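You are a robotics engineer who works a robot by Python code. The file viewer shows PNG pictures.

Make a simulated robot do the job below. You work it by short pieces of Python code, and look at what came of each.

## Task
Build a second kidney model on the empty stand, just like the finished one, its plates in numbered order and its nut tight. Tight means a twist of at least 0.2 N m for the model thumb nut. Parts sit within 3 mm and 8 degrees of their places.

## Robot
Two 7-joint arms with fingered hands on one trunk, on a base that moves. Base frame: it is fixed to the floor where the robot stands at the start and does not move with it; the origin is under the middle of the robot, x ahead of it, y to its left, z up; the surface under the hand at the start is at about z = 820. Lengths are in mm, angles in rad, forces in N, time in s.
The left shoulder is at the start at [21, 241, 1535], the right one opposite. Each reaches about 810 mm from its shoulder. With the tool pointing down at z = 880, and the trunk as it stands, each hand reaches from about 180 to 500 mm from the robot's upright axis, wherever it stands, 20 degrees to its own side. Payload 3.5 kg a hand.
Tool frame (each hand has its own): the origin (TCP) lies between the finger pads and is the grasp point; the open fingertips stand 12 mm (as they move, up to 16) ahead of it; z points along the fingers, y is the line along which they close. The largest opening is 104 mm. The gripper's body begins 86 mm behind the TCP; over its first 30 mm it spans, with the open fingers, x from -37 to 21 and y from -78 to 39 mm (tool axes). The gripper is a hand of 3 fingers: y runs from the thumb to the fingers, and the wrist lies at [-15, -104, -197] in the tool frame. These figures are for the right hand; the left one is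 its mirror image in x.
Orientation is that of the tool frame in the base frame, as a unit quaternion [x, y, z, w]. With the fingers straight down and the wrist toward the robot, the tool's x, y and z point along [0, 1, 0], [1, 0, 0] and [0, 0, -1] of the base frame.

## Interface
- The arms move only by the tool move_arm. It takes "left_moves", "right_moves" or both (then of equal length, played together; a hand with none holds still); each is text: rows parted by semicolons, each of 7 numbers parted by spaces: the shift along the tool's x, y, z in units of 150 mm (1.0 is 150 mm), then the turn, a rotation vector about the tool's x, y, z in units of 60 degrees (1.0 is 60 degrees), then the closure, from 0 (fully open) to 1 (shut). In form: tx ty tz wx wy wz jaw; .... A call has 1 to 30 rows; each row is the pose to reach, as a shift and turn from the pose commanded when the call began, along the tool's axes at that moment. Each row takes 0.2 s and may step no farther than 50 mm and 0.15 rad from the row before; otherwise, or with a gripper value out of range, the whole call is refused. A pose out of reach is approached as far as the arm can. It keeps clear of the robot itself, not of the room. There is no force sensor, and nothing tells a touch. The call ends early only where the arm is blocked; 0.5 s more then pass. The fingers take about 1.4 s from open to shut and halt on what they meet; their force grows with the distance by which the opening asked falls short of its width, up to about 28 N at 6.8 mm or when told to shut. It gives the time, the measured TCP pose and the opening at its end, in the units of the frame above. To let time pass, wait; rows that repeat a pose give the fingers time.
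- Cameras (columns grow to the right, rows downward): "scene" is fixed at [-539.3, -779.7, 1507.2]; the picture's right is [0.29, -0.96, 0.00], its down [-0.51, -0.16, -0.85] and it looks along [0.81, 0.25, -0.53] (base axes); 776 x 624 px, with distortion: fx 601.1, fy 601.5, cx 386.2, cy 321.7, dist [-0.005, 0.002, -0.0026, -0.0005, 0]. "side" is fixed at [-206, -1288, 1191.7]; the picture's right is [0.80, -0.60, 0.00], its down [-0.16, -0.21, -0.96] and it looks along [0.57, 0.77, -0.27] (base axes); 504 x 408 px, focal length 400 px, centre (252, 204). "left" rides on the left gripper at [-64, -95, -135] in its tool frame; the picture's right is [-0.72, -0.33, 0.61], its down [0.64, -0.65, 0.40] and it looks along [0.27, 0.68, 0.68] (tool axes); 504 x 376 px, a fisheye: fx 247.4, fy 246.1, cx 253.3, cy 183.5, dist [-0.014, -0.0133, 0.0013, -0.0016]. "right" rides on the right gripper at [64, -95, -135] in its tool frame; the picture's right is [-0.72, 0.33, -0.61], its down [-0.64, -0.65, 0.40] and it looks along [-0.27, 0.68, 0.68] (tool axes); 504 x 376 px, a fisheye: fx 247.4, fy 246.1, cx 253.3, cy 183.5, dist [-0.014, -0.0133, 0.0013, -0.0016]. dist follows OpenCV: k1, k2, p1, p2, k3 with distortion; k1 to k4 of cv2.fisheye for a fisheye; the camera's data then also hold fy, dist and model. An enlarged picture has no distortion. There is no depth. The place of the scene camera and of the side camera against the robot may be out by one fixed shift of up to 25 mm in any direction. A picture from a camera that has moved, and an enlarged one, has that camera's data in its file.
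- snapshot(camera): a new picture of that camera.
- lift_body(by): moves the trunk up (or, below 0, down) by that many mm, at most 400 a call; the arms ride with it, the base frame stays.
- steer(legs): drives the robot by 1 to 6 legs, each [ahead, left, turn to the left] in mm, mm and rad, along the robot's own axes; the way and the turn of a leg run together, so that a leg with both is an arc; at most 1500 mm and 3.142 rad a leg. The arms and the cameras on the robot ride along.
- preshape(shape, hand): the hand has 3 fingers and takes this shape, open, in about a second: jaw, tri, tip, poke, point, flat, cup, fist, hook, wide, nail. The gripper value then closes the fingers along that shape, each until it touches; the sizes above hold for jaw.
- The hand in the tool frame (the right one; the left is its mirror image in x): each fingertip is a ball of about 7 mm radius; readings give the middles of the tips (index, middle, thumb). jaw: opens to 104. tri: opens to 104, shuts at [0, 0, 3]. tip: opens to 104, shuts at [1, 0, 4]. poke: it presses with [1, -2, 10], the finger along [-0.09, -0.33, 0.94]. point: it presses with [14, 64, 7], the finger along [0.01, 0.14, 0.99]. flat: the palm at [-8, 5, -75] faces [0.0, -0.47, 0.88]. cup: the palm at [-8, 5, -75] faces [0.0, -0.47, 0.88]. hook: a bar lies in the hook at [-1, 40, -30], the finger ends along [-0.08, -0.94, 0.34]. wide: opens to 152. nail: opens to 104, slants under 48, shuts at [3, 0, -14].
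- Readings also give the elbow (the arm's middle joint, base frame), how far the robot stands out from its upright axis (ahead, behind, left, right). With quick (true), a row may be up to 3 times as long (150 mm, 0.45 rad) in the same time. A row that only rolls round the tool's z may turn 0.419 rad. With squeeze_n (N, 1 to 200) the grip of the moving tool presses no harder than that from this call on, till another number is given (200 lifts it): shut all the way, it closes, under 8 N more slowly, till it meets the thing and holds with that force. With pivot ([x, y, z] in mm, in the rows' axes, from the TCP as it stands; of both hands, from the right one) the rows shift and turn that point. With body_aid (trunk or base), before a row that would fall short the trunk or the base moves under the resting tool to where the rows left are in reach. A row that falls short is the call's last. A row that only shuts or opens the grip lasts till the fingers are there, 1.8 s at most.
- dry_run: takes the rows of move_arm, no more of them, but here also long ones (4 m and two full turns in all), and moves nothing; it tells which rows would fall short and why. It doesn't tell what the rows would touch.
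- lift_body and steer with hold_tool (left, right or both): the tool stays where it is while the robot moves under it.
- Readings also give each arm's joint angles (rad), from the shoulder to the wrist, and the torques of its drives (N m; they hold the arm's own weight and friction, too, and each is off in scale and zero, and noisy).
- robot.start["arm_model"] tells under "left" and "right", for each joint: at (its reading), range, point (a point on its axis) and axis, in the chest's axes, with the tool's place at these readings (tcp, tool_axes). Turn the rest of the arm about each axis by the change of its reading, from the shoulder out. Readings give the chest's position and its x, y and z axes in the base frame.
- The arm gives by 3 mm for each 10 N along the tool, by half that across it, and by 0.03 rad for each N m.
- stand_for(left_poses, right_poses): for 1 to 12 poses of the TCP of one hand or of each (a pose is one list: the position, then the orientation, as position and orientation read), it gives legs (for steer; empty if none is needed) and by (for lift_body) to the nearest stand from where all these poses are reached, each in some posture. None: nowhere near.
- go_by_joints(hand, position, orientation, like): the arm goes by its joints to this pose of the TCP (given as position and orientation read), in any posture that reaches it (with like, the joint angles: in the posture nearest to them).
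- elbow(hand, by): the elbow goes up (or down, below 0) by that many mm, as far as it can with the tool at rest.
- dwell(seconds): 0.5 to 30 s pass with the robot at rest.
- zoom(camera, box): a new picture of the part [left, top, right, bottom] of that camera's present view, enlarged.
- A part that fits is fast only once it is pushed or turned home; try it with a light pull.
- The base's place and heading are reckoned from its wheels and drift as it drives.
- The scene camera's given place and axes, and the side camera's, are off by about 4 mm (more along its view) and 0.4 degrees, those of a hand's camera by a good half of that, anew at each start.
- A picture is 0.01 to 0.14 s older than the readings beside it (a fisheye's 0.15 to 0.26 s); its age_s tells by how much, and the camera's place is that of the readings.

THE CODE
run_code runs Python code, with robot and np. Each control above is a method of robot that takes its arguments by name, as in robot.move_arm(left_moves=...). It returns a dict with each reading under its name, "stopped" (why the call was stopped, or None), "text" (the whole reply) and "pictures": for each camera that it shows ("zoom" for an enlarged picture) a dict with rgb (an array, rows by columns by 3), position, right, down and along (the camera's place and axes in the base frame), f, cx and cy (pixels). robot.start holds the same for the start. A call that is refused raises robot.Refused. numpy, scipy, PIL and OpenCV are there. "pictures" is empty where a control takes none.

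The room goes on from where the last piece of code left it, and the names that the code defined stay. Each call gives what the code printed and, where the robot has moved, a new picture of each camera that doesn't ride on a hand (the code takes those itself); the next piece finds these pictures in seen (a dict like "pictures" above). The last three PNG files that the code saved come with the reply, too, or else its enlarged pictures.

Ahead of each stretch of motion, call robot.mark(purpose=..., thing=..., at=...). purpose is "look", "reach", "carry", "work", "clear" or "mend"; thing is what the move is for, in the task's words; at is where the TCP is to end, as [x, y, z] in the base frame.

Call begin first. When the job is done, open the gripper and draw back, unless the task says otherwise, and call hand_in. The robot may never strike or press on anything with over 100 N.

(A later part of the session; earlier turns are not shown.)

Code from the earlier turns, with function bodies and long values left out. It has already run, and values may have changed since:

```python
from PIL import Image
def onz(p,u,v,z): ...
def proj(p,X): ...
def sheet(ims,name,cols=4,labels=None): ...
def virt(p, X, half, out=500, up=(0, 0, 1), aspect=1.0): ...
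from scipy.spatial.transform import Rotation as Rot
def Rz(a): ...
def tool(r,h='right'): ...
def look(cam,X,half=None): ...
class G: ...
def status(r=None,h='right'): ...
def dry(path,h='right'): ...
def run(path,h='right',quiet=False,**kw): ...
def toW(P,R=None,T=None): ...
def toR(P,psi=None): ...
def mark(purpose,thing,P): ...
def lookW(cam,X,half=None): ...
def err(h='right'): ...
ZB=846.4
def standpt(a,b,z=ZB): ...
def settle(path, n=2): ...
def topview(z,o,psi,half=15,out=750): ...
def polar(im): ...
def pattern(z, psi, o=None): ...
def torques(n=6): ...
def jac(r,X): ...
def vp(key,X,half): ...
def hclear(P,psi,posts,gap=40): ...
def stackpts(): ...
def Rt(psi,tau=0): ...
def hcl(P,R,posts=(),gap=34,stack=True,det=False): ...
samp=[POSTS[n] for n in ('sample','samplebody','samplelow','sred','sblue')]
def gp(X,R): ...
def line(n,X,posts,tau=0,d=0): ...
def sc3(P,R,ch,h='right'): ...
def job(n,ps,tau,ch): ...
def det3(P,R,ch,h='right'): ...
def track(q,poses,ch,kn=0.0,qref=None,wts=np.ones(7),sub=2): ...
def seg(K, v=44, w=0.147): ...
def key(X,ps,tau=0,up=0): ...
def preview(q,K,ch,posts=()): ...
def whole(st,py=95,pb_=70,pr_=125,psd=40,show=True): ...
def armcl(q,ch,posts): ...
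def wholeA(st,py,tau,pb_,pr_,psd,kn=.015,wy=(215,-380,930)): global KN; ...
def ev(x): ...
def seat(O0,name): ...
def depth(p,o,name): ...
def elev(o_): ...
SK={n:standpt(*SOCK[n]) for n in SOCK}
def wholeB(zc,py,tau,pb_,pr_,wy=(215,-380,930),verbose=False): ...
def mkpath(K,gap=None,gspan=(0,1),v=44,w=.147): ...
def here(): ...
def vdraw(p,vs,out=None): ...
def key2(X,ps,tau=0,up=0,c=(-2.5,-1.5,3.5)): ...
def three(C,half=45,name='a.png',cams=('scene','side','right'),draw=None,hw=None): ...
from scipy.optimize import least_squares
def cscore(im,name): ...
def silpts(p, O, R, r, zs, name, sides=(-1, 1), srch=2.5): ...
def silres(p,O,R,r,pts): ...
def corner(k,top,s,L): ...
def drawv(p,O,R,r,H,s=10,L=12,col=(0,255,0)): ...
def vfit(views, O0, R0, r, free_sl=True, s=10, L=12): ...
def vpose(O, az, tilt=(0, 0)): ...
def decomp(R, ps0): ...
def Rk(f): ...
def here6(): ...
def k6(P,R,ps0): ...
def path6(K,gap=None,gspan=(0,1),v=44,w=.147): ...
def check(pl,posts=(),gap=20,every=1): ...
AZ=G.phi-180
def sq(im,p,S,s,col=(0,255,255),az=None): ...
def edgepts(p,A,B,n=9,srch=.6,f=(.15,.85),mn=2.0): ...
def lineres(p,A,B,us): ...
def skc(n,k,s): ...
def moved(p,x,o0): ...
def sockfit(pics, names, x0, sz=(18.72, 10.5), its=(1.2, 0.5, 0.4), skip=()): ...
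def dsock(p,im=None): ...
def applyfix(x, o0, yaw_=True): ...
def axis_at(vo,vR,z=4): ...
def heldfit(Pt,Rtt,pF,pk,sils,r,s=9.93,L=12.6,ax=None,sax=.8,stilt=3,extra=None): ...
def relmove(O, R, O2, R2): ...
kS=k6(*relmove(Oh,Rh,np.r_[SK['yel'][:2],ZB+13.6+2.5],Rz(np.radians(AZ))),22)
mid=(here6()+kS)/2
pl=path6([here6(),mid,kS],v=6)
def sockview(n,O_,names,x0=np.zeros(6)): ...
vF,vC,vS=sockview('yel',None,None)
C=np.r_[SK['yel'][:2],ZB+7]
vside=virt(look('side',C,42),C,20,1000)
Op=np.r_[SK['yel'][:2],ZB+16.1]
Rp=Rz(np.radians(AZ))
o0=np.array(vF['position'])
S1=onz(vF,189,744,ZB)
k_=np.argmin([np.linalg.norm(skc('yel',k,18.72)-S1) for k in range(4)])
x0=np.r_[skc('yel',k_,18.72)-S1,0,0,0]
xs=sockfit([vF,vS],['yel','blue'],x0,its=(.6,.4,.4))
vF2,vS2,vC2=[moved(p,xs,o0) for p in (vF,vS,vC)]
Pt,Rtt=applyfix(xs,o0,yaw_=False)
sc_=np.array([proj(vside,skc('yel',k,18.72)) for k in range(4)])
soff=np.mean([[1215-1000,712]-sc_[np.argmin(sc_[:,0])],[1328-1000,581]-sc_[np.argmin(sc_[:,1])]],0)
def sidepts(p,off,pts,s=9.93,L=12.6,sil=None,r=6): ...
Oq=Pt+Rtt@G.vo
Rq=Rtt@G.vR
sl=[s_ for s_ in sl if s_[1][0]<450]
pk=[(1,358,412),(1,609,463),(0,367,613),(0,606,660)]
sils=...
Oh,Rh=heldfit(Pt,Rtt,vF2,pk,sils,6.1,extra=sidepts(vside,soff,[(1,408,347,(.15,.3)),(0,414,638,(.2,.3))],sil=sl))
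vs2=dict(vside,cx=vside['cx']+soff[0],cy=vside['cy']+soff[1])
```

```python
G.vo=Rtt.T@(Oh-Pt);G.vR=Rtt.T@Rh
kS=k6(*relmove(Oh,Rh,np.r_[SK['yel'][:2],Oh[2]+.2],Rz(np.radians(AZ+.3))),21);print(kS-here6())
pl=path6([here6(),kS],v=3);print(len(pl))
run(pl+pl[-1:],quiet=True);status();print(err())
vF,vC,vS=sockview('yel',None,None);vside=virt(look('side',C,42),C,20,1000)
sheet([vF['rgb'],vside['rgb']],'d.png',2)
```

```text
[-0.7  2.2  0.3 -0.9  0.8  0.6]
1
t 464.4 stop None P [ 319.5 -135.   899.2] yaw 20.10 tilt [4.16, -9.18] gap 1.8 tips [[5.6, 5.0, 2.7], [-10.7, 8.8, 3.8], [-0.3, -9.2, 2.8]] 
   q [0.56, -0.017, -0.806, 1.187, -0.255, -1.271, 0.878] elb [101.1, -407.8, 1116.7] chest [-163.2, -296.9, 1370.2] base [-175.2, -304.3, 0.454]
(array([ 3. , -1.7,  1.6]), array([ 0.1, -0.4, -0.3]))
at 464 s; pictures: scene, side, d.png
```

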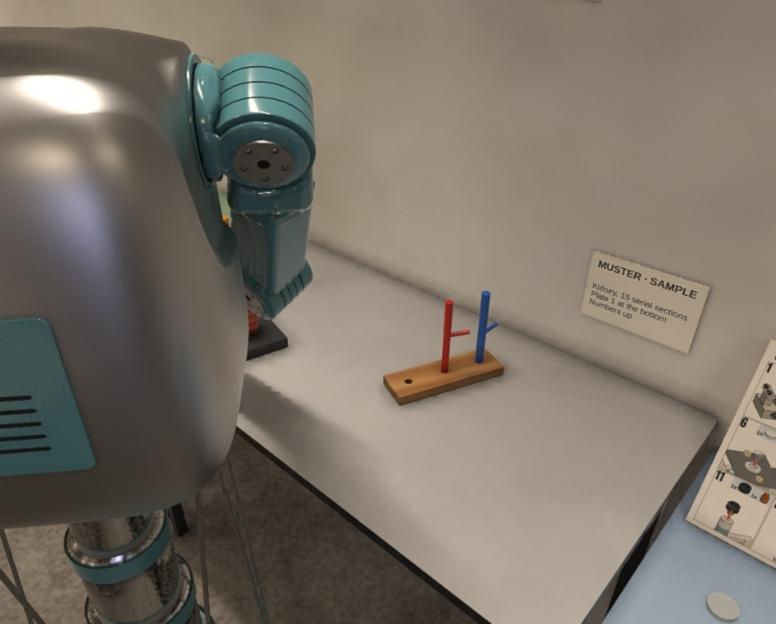

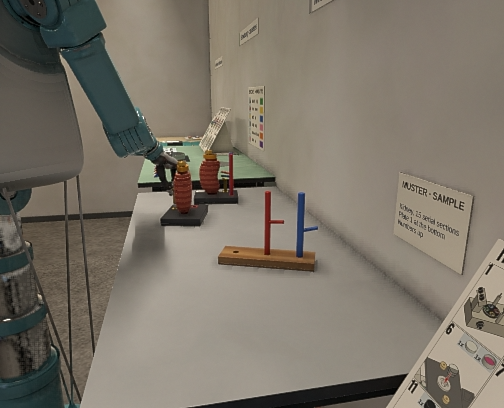

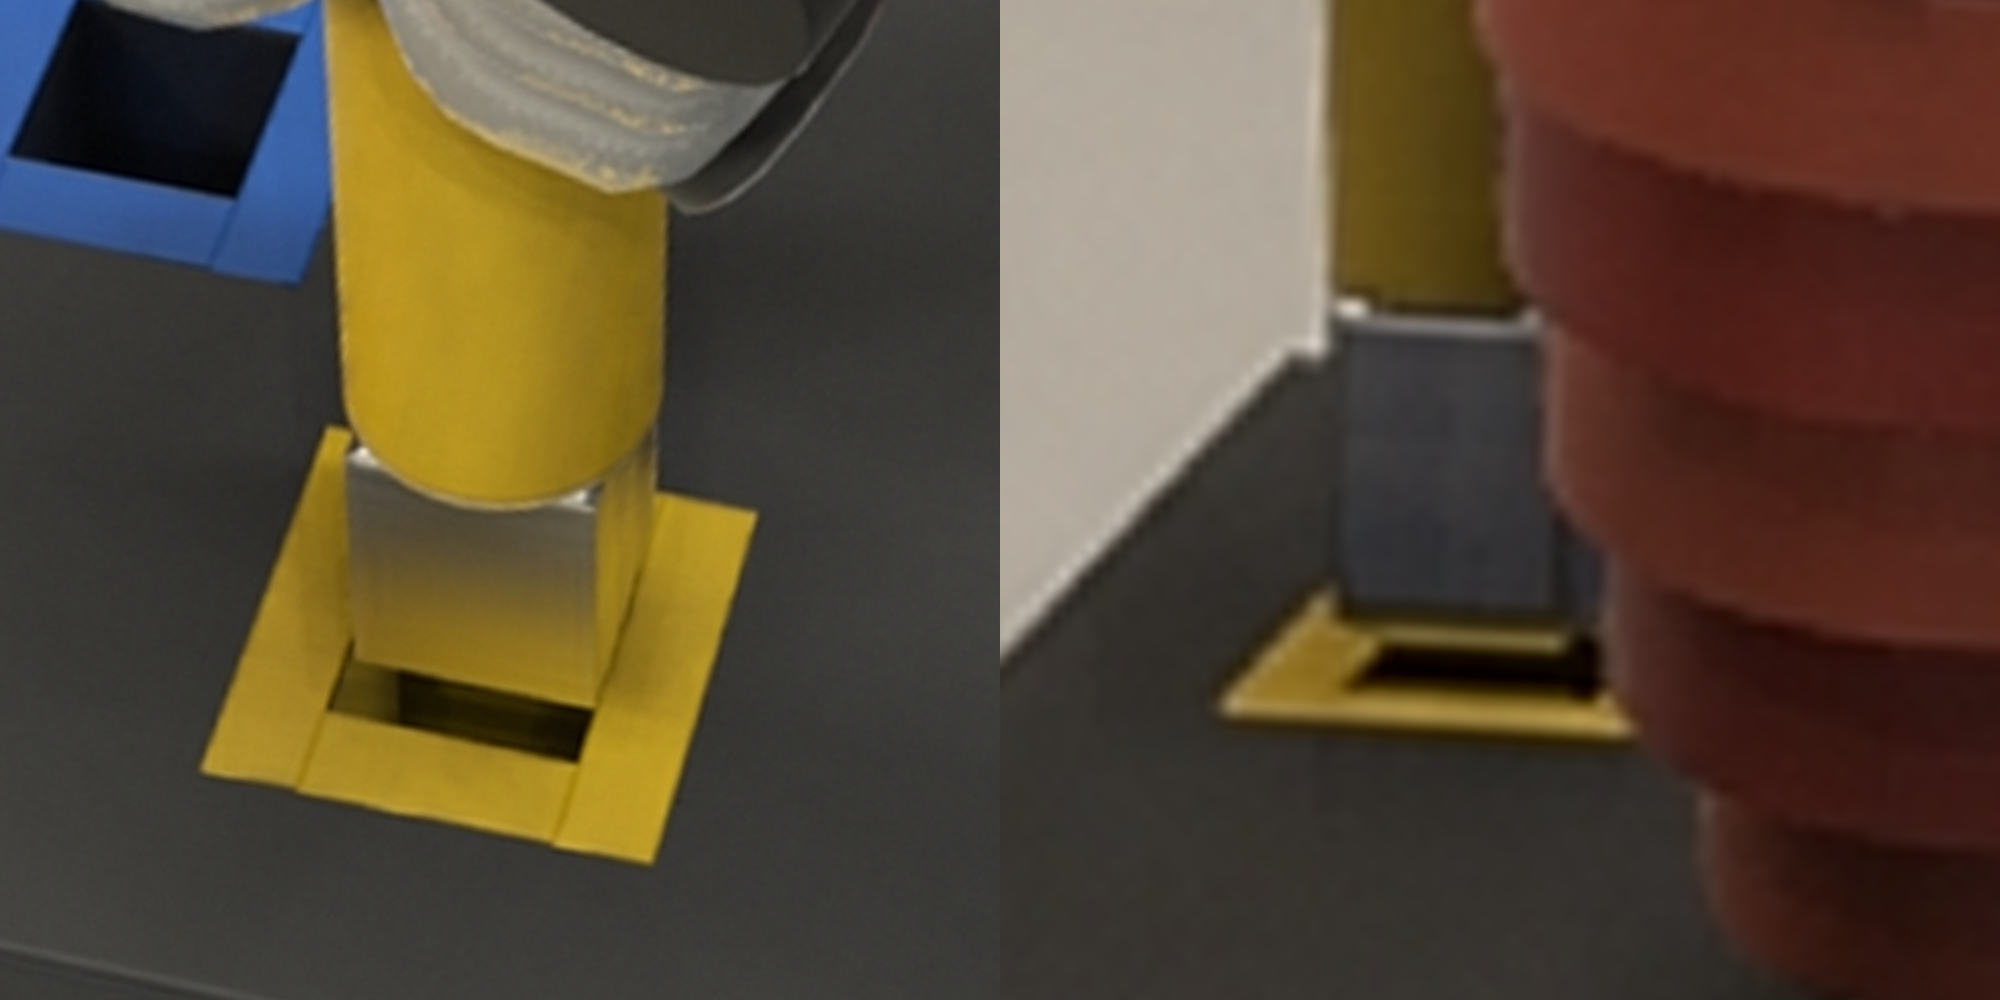

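```python
def refit(n,vF,vC,vS,cornerpix,pk,r,extra=None,names=('yel','blue'),topz=np.r_[38:48:2],ulim=470,**kw):
    o0=np.array(vF['position']);S1=onz(vF,*cornerpix,ZB);k_=np.argmin([np.linalg.norm(skc(n,k,18.72)-S1) for k in range(4)]);x0=np.r_[skc(n,k_,18.72)-S1,0,0,0]
    xs=sockfit([vF,vS],names,x0,its=(.6,.4,.4));vF2,vS2,vC2=[moved(p,xs,o0) for p in (vF,vS,vC)]
    Pt,Rtt=applyfix(xs,o0,yaw_=False);Oq=Pt+Rtt@G.vo;Rq=Rtt@G.vR
    sils=[(vF2,silpts(vF2,Oq,Rq,r,np.r_[2:15:2],n)),(vC2,[s_ for s_ in silpts(vC2,Oq,Rq,r,topz,n) if s_[1][0]<ulim])]
    Oh,Rh=heldfit(Pt,Rtt,vF2,pk,sils,r+.1,extra=extra,**kw);G.vo=Rtt.T@(Oh-Pt);G.vR=Rtt.T@Rh
    print('tip - socket',(Oh-Rh[:,2]*13.4-SK[n]).round(2).tolist());return Oh,Rh,vF2,vC2
sl=[s_ for s_ in silpts(vside,np.r_[SK['yel'][:2],861],np.eye(3),6,np.r_[2:11:2],'yel',srch=3) if s_[1][0]<450]
Oh,Rh,vF2,vC2=refit('yel',vF,vC,vS,(201,772),[(1,347,459),(1,598,511),(0,357,660),(0,596,708)],6,sidepts(vside,soff,[(1,335,325,(.2,.3)),(0,339,612,(.2,.4)),(0,568,626,(.2,.5))],sil=sl))
vs2=dict(vside,cx=vside['cx']+soff[0],cy=vside['cy']+soff[1])
sheet([dsock(x,drawv(x,Oh,Rh,6,50,9.93,12.6)) for x in (vF2,vs2)],'e.png',2)
```

```text
cam [-2.27, -2.65, -0.26] [0.11, -0.68, 0.66] size [0.02, 0.08] sd [0.35, 1.0, 0.98] n 142 med 0.29
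T [5.0, -10.43, 2.29] -1.41
O [328.46, -147.3, 862.8] tip [328.49, -147.3, 849.2] tilt [-0.16, -0.04] az -128.6 dr 0.15 sd [0.09, 0.07, 0.15] [0.25, 0.45, 0.72] rms 1.08 axis [-4.4, 1.0, 4.0]
tip - socket [-0.8, -0.59, 3.0]
at 464 s; pictures: e.png
```

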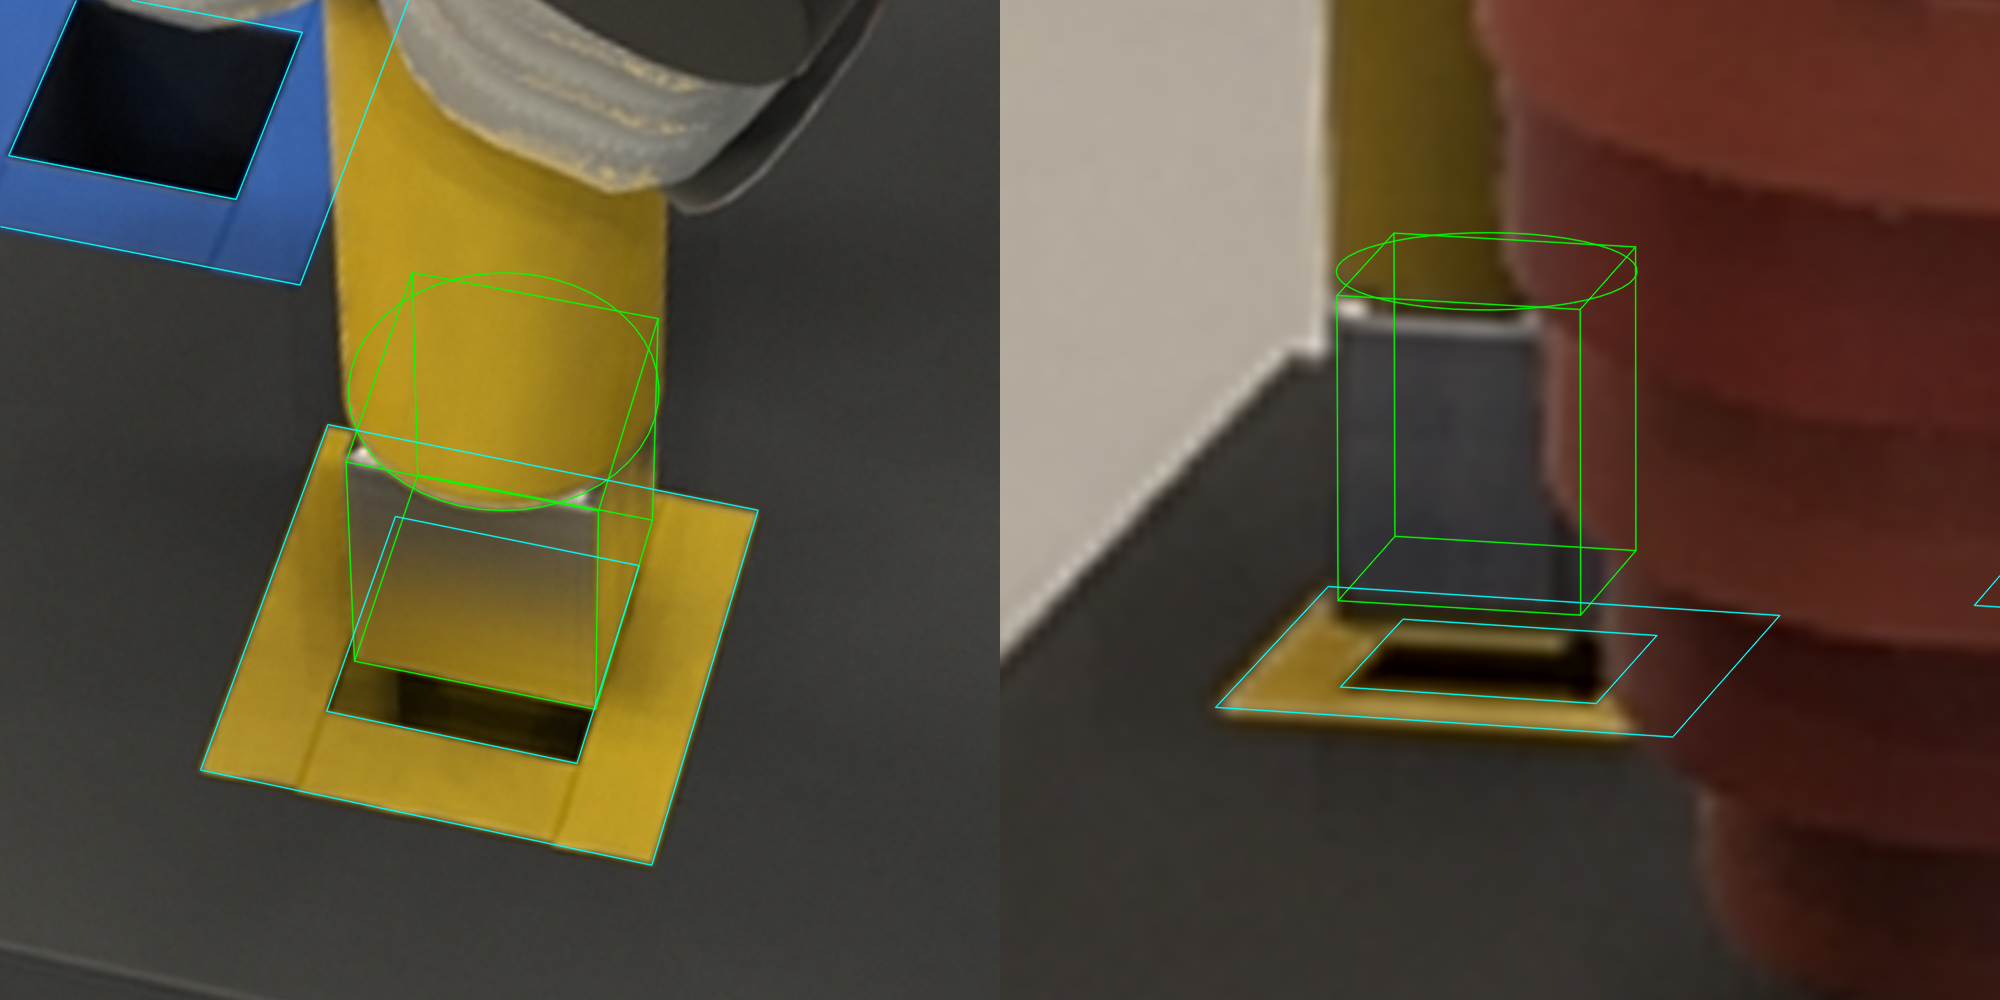

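```python
h0=here6();dxy=np.r_[Rz(-G.T[3])@[.65,.7,0],0,0,0];dn=np.array([0,0,-1.,0,0,0])
pl=path6([h0,h0+dxy+1.5*dn,h0+dxy+7*dn],v=2.2);print(len(pl))
mark('work','yellow vessel',(h0+dxy+17*dn)[:3]);tq0=np.array(G.r['right_joint torques'])
run(pl+pl[-1:],quiet=True);status();print(err())
def force(r,t0):
    J=jac(r,tool(r,'right')[0]);return np.linalg.lstsq(J[:,:3],np.array(r['right_joint torques'])-t0,rcond=None)[0].round(1)
print(force(G.r,tq0))
vF,vC,vS=sockview('yel',None,None);vside=virt(look('side',C,42),C,20,1000)
sheet([vF['rgb'],vside['rgb']],'d.png',2)
```

```text
4
t 465.5 stop None P [ 320.  -132.8  894.3] yaw 20.14 tilt [4.55, -9.03] gap 1.7 tips [[5.7, 3.6, 2.7], [-10.5, 8.3, 3.6], [1.0, -6.3, 1.6]] 
   q [0.567, -0.026, -0.806, 1.155, -0.262, -1.248, 0.887] elb [101.2, -404.8, 1122.3] chest [-163.5, -297.3, 1370.2] base [-175.2, -304.3, 0.454]
(array([ 2.8, -0.2,  3.7]), array([ 0.2, -0.7, -0.3]))
[-0.   2.  -8.3]
at 466 s; pictures: scene, side, d.png
```

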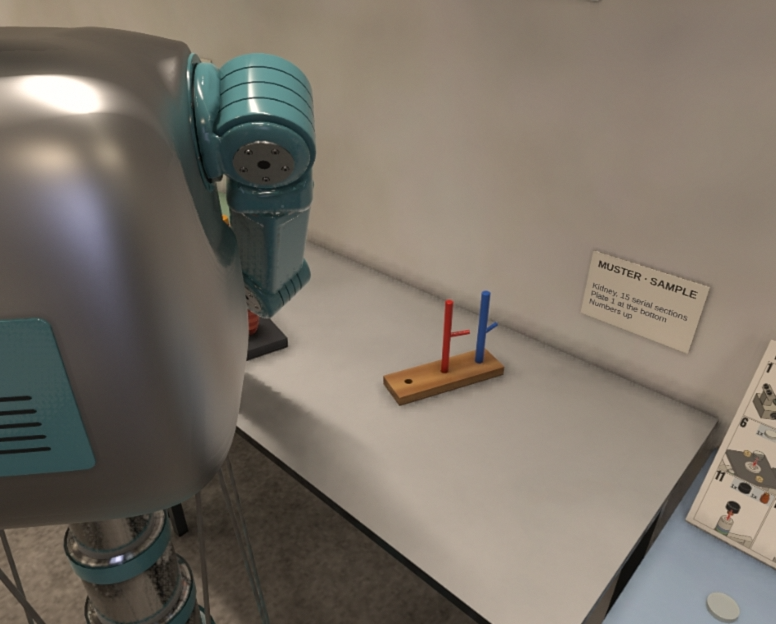

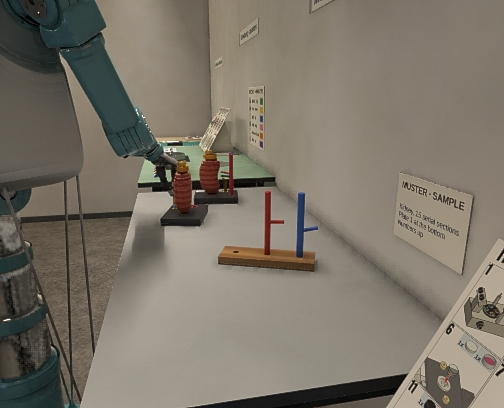

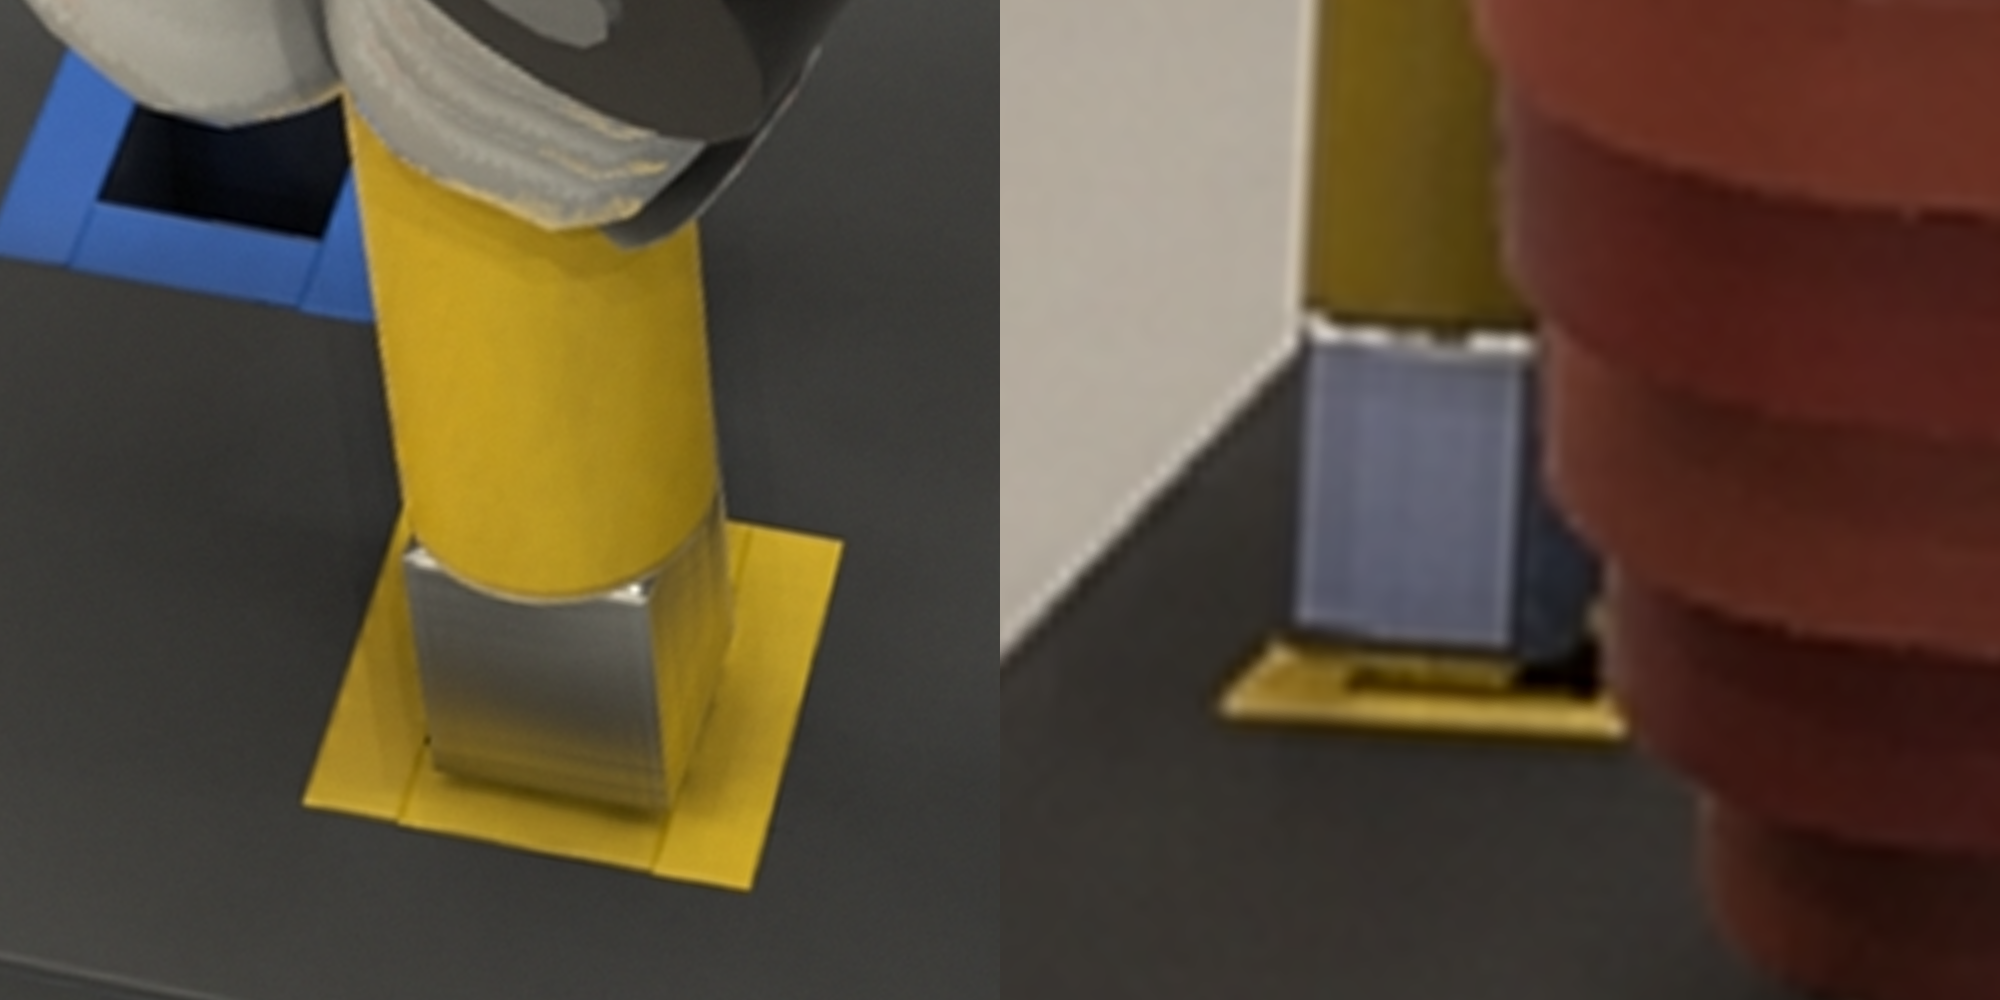

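```python
C2=np.r_[SK['yel'][:2],ZB+35]
vl=virt(lookW('left',C2,42),C2,45,1000)
sheet([vC['rgb'],vl['rgb']],'d.png',2)
vs3=virt(look('side',C2,42),C2,45,1000);Image.fromarray(vs3['rgb']).save('e.png')
```

```text
at 466 s; pictures: d.png, e.png
```

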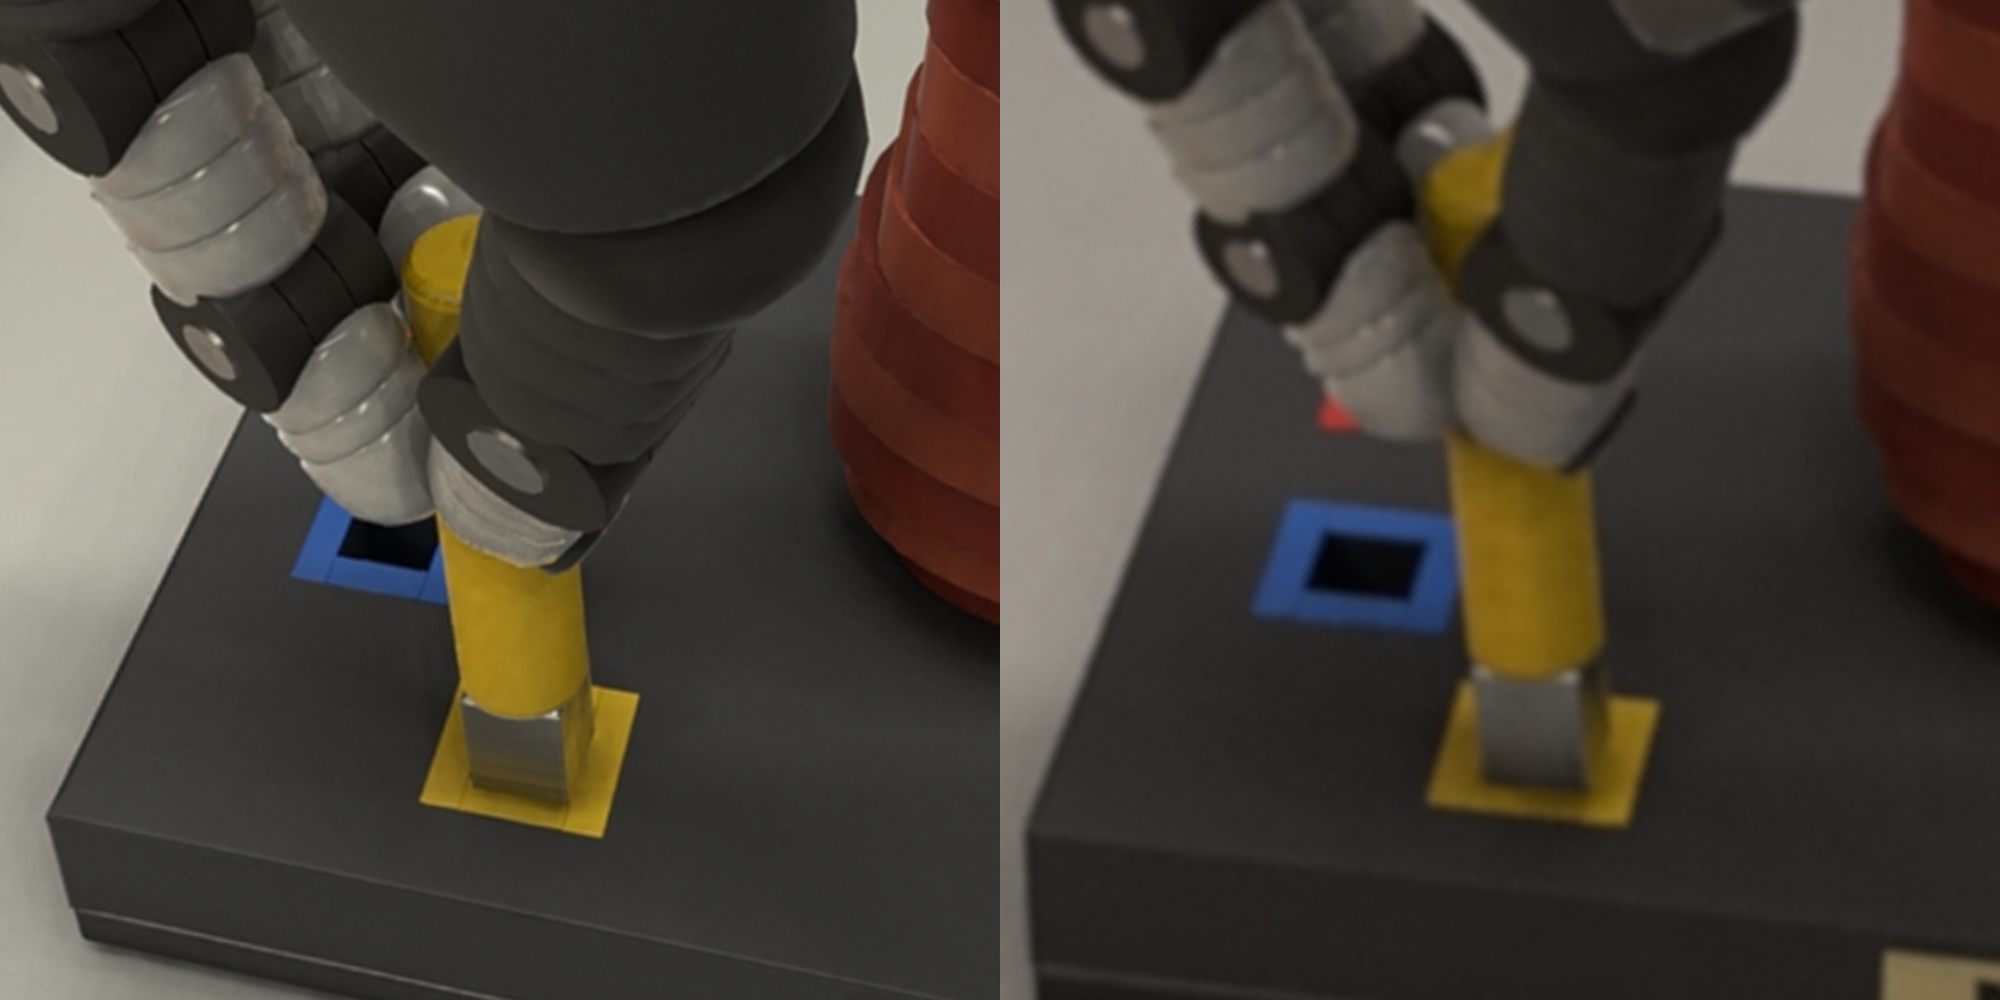

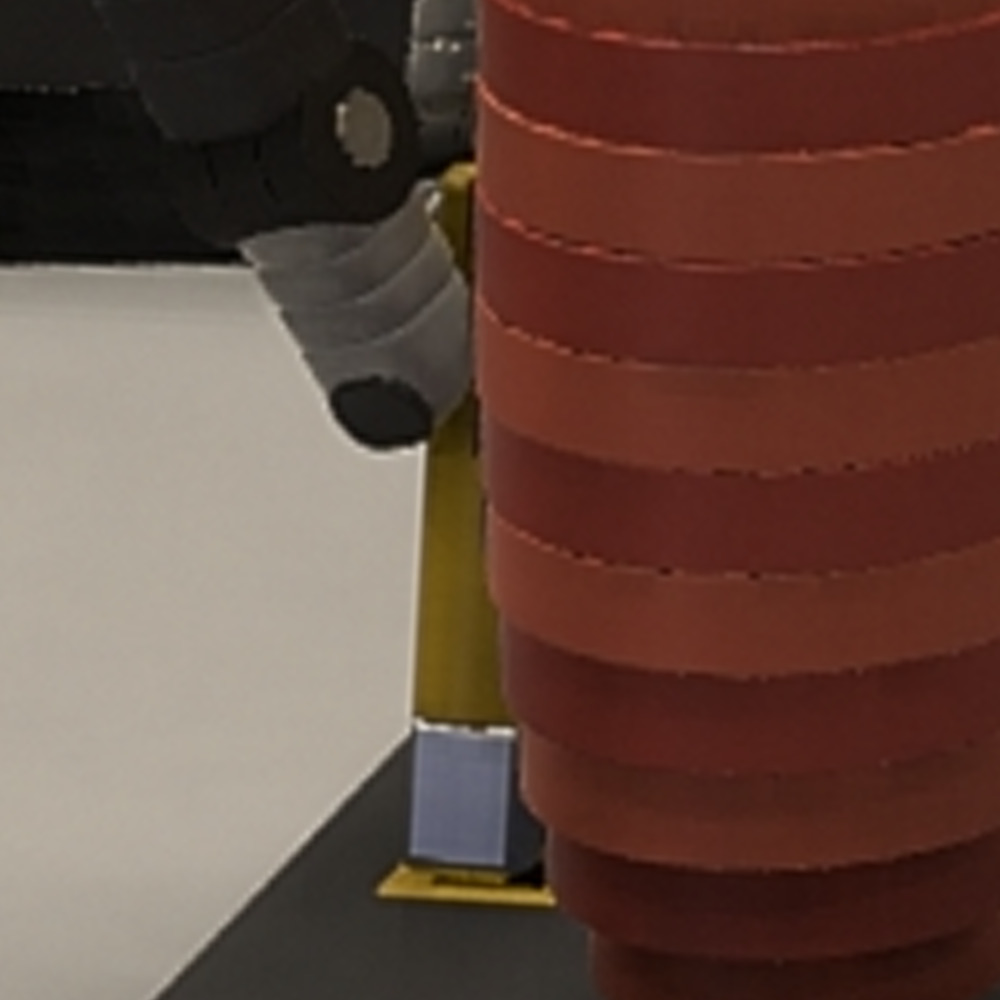

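```python
vo_old,vR_old=G.vo.copy(),G.vR.copy()
G.vR=Rot.from_rotvec(toW(*G.cmd['right'])[1].T@np.radians([-4,4,0])).as_matrix()@G.vR
Pw,Rw=toW(*G.cmd['right']);G.vo=G.vo+Rw.T@[-2.5,-2.5,0]
sl=[s_ for s_ in silpts(vside,np.r_[SK['yel'][:2]-[1.5,0],861],np.eye(3),6,np.r_[2:11:2],'yel',srch=3) if s_[1][0]<450]
o0=np.array(vF['position']);S1=onz(vF,304,803,ZB);k_=np.argmin([np.linalg.norm(skc('yel',k,18.72)-S1) for k in range(4)]);x0=np.r_[skc('yel',k_,18.72)-S1,0,0,0]
xs=sockfit([vF,vS],('yel','blue'),x0,its=(.6,.4,.4),skip=[('yel',1,k) for k in range(4)]);vF2,vS2,vC2=[moved(p,xs,o0) for p in (vF,vS,vC)]
U=Rot.from_rotvec(xs[3:6]).as_matrix();Rtt=U@Rw;Pt=o0+xs[:3]-Rtt@G.ct;print('tool vs command',Pt-Pw)
pk=[(1,404,556),(1,648,604),(0,434,771),(0,667,815)]
ex=sidepts(vside,soff,[(1,305,335,(.2,.4)),(0,293,627,(.2,.4)),(0,512,650,(.3,.5))],sil=sl)
Oh,Rh=heldfit(Pt,Rtt,vF2,pk,[],6.1,extra=ex,sax=5,stilt=8)
G.vo=Rtt.T@(Oh-Pt);G.vR=Rtt.T@Rh
sils=[(vF2,silpts(vF2,Oh,Rh,6,np.r_[2:15:2],'yel')),(vC2,[s_ for s_ in silpts(vC2,Oh,Rh,6,np.r_[40:49:2],'yel') if s_[1][0]<440])]
Oh,Rh=heldfit(Pt,Rtt,vF2,pk,sils,6.1,extra=ex,sax=5,stilt=8);G.vo=Rtt.T@(Oh-Pt);G.vR=Rtt.T@Rh
d=Oh-Rh[:,2]*13.4-SK['yel'];print('tip - socket',d,Rz(-np.radians(G.phi))@d)
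vs2=dict(vside,cx=vside['cx']+soff[0],cy=vside['cy']+soff[1])
sheet([dsock(x,drawv(x,Oh,Rh,6,50,9.93,12.6)) for x in (vF2,vs2)],'e.png',2);Image.fromarray(drawv(vC2,Oh,Rh,6,50,9.93,12.6)).save('d.png')
```

```text
cam [0.37, 1.97, 4.63] [0.42, -0.23, -0.06] size [-0.01, 0.06] sd [0.48, 1.61, 1.29] n 104 med 0.36
tool vs command [0.8 2.7 4.7]
O [327.96, -145.39, 860.27] tip [326.65, -145.86, 846.74] tilt [5.52, 2.0] az -132.3 dr 0.00 sd [0.1, 0.1, 0.16] [0.5, 0.53, 0.97] rms 0.88 axis [-5.2, 2.4, 4.0]
O [328.0, -145.29, 860.25] tip [326.72, -145.8, 846.72] tilt [5.4, 2.16] az -131.5 dr 0.19 sd [0.09, 0.07, 0.16] [0.25, 0.56, 0.84] rms 0.79 axis [-5.0, 2.4, 4.0]
tip - socket [-2.6  0.9  0.5] [-0.9  2.6  0.5]
at 466 s; pictures: e.png, d.png
```

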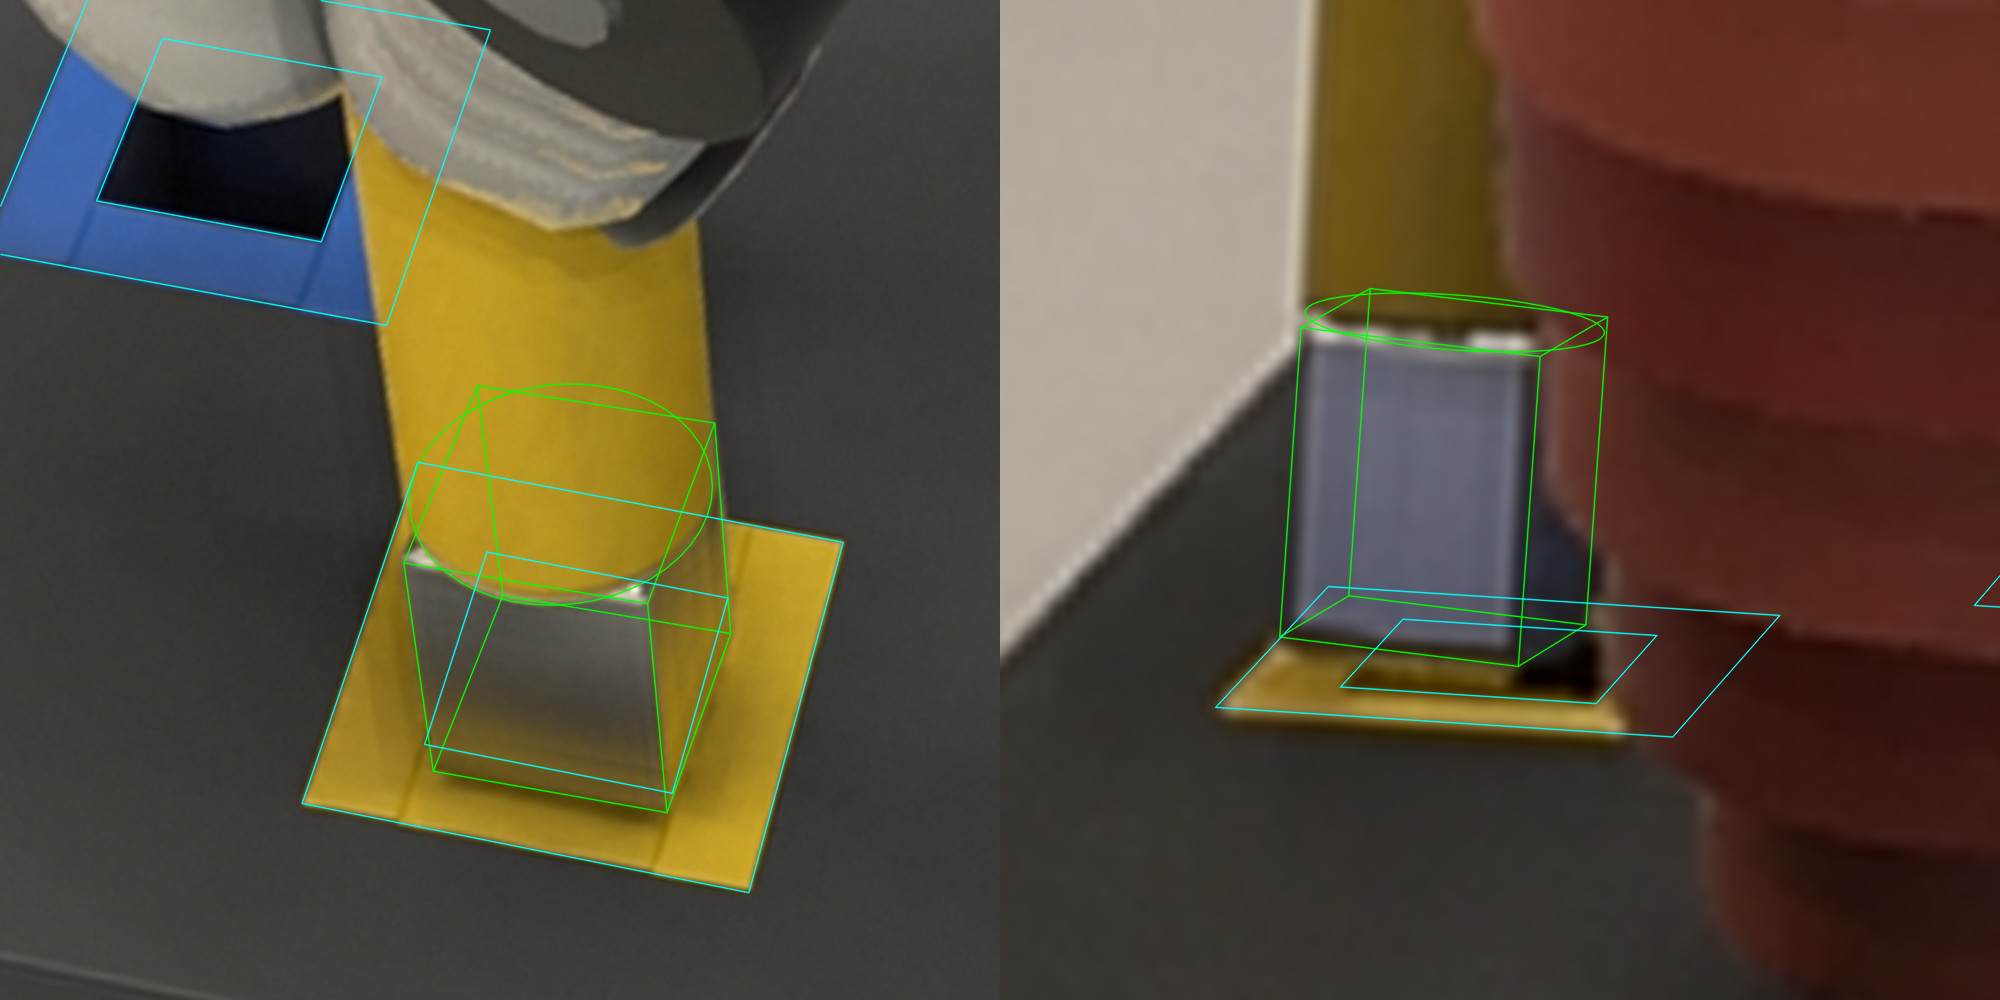

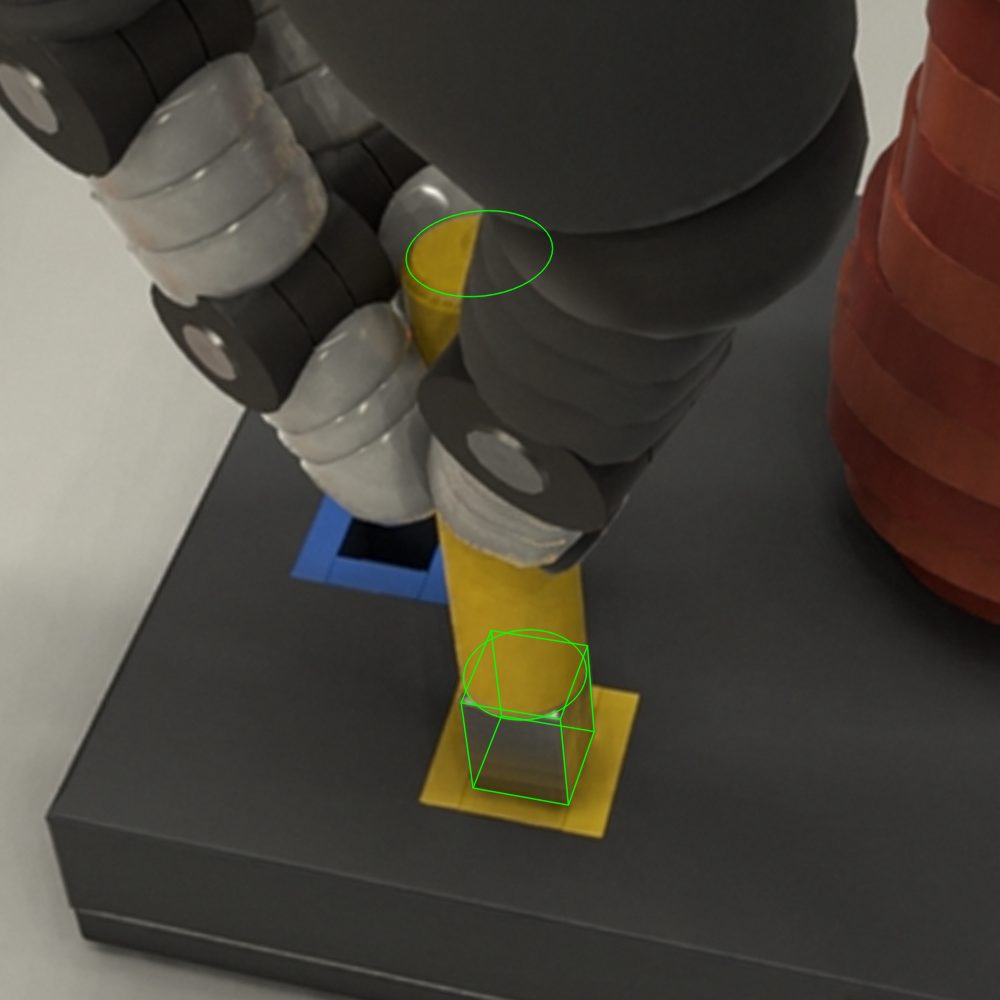

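```python
def rotabout(k,Xw,rv_deg,shift=(0,0,0)):
    # key k turned about the world point Xw (given for the commanded pose) and shifted
    P,R=toW(k[:3],Rk(k));U=Rot.from_rotvec(np.radians(rv_deg)).as_matrix();return k6(toR(Xw+U@(P-Xw)+np.array(shift)),Rz(-G.T[3])@U@R,k[3])
h0=here6();up=np.array([0,0,1.,0,0,0]);k1=h0+5.5*up
Pw1,Rw1=toW(k1[:3],Rk(k1));tipw=Pw1+Rw1@(G.vo-13.4*G.vR[:,2])
k2=rotabout(k1,tipw,[1.5,-4.3,2.0],[2.6,0.3,0.3]);print(k2-h0)
pl=path6([h0,k1,k2],v=4,w=.05);print(len(pl),dry(pl),hcl(*toW(*pl[-1][:2]),samp,20))
mark('mend','yellow vessel',k2[:3]);run(pl+pl[-1:],quiet=True);status();print(err(),force(G.r,tq0))
vF,vC,vS=sockview('yel',None,None);vside=virt(look('side',C,42),C,20,1000)
sheet([vF['rgb'],vside['rgb']],'d.png',2)
```

```text
[-1.4 -1.1  5.8  1.2 -0.  -4.6]
3 every row is in reach
right fingertips at the last pose, as now bent (base frame): [[321.0, -128.0, 893.0], [330.0, -142.0, 896.0], [313.0, -136.0, 894.0]] 28.09880809505163
t 466.5 stop None P [ 318.9 -133.8  896.3] yaw 21.78 tilt [8.58, -7.66] gap 1.7 tips [[5.7, 3.6, 2.7], [-10.5, 8.3, 3.6], [0.4, -5.0, 2.6]] 
   q [0.524, 0.007, -0.838, 1.232, -0.325, -1.225, 0.918] elb [93.1, -418.4, 1110.6] chest [-163.3, -297.4, 1370.1] base [-175.2, -304.3, 0.454]
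(array([ 3.1, -0.1, -0.2]), array([-0.1, -0.3, -0.6])) [ 0.6  0.2 -1.6]
at 467 s; pictures: scene, side, d.png
```

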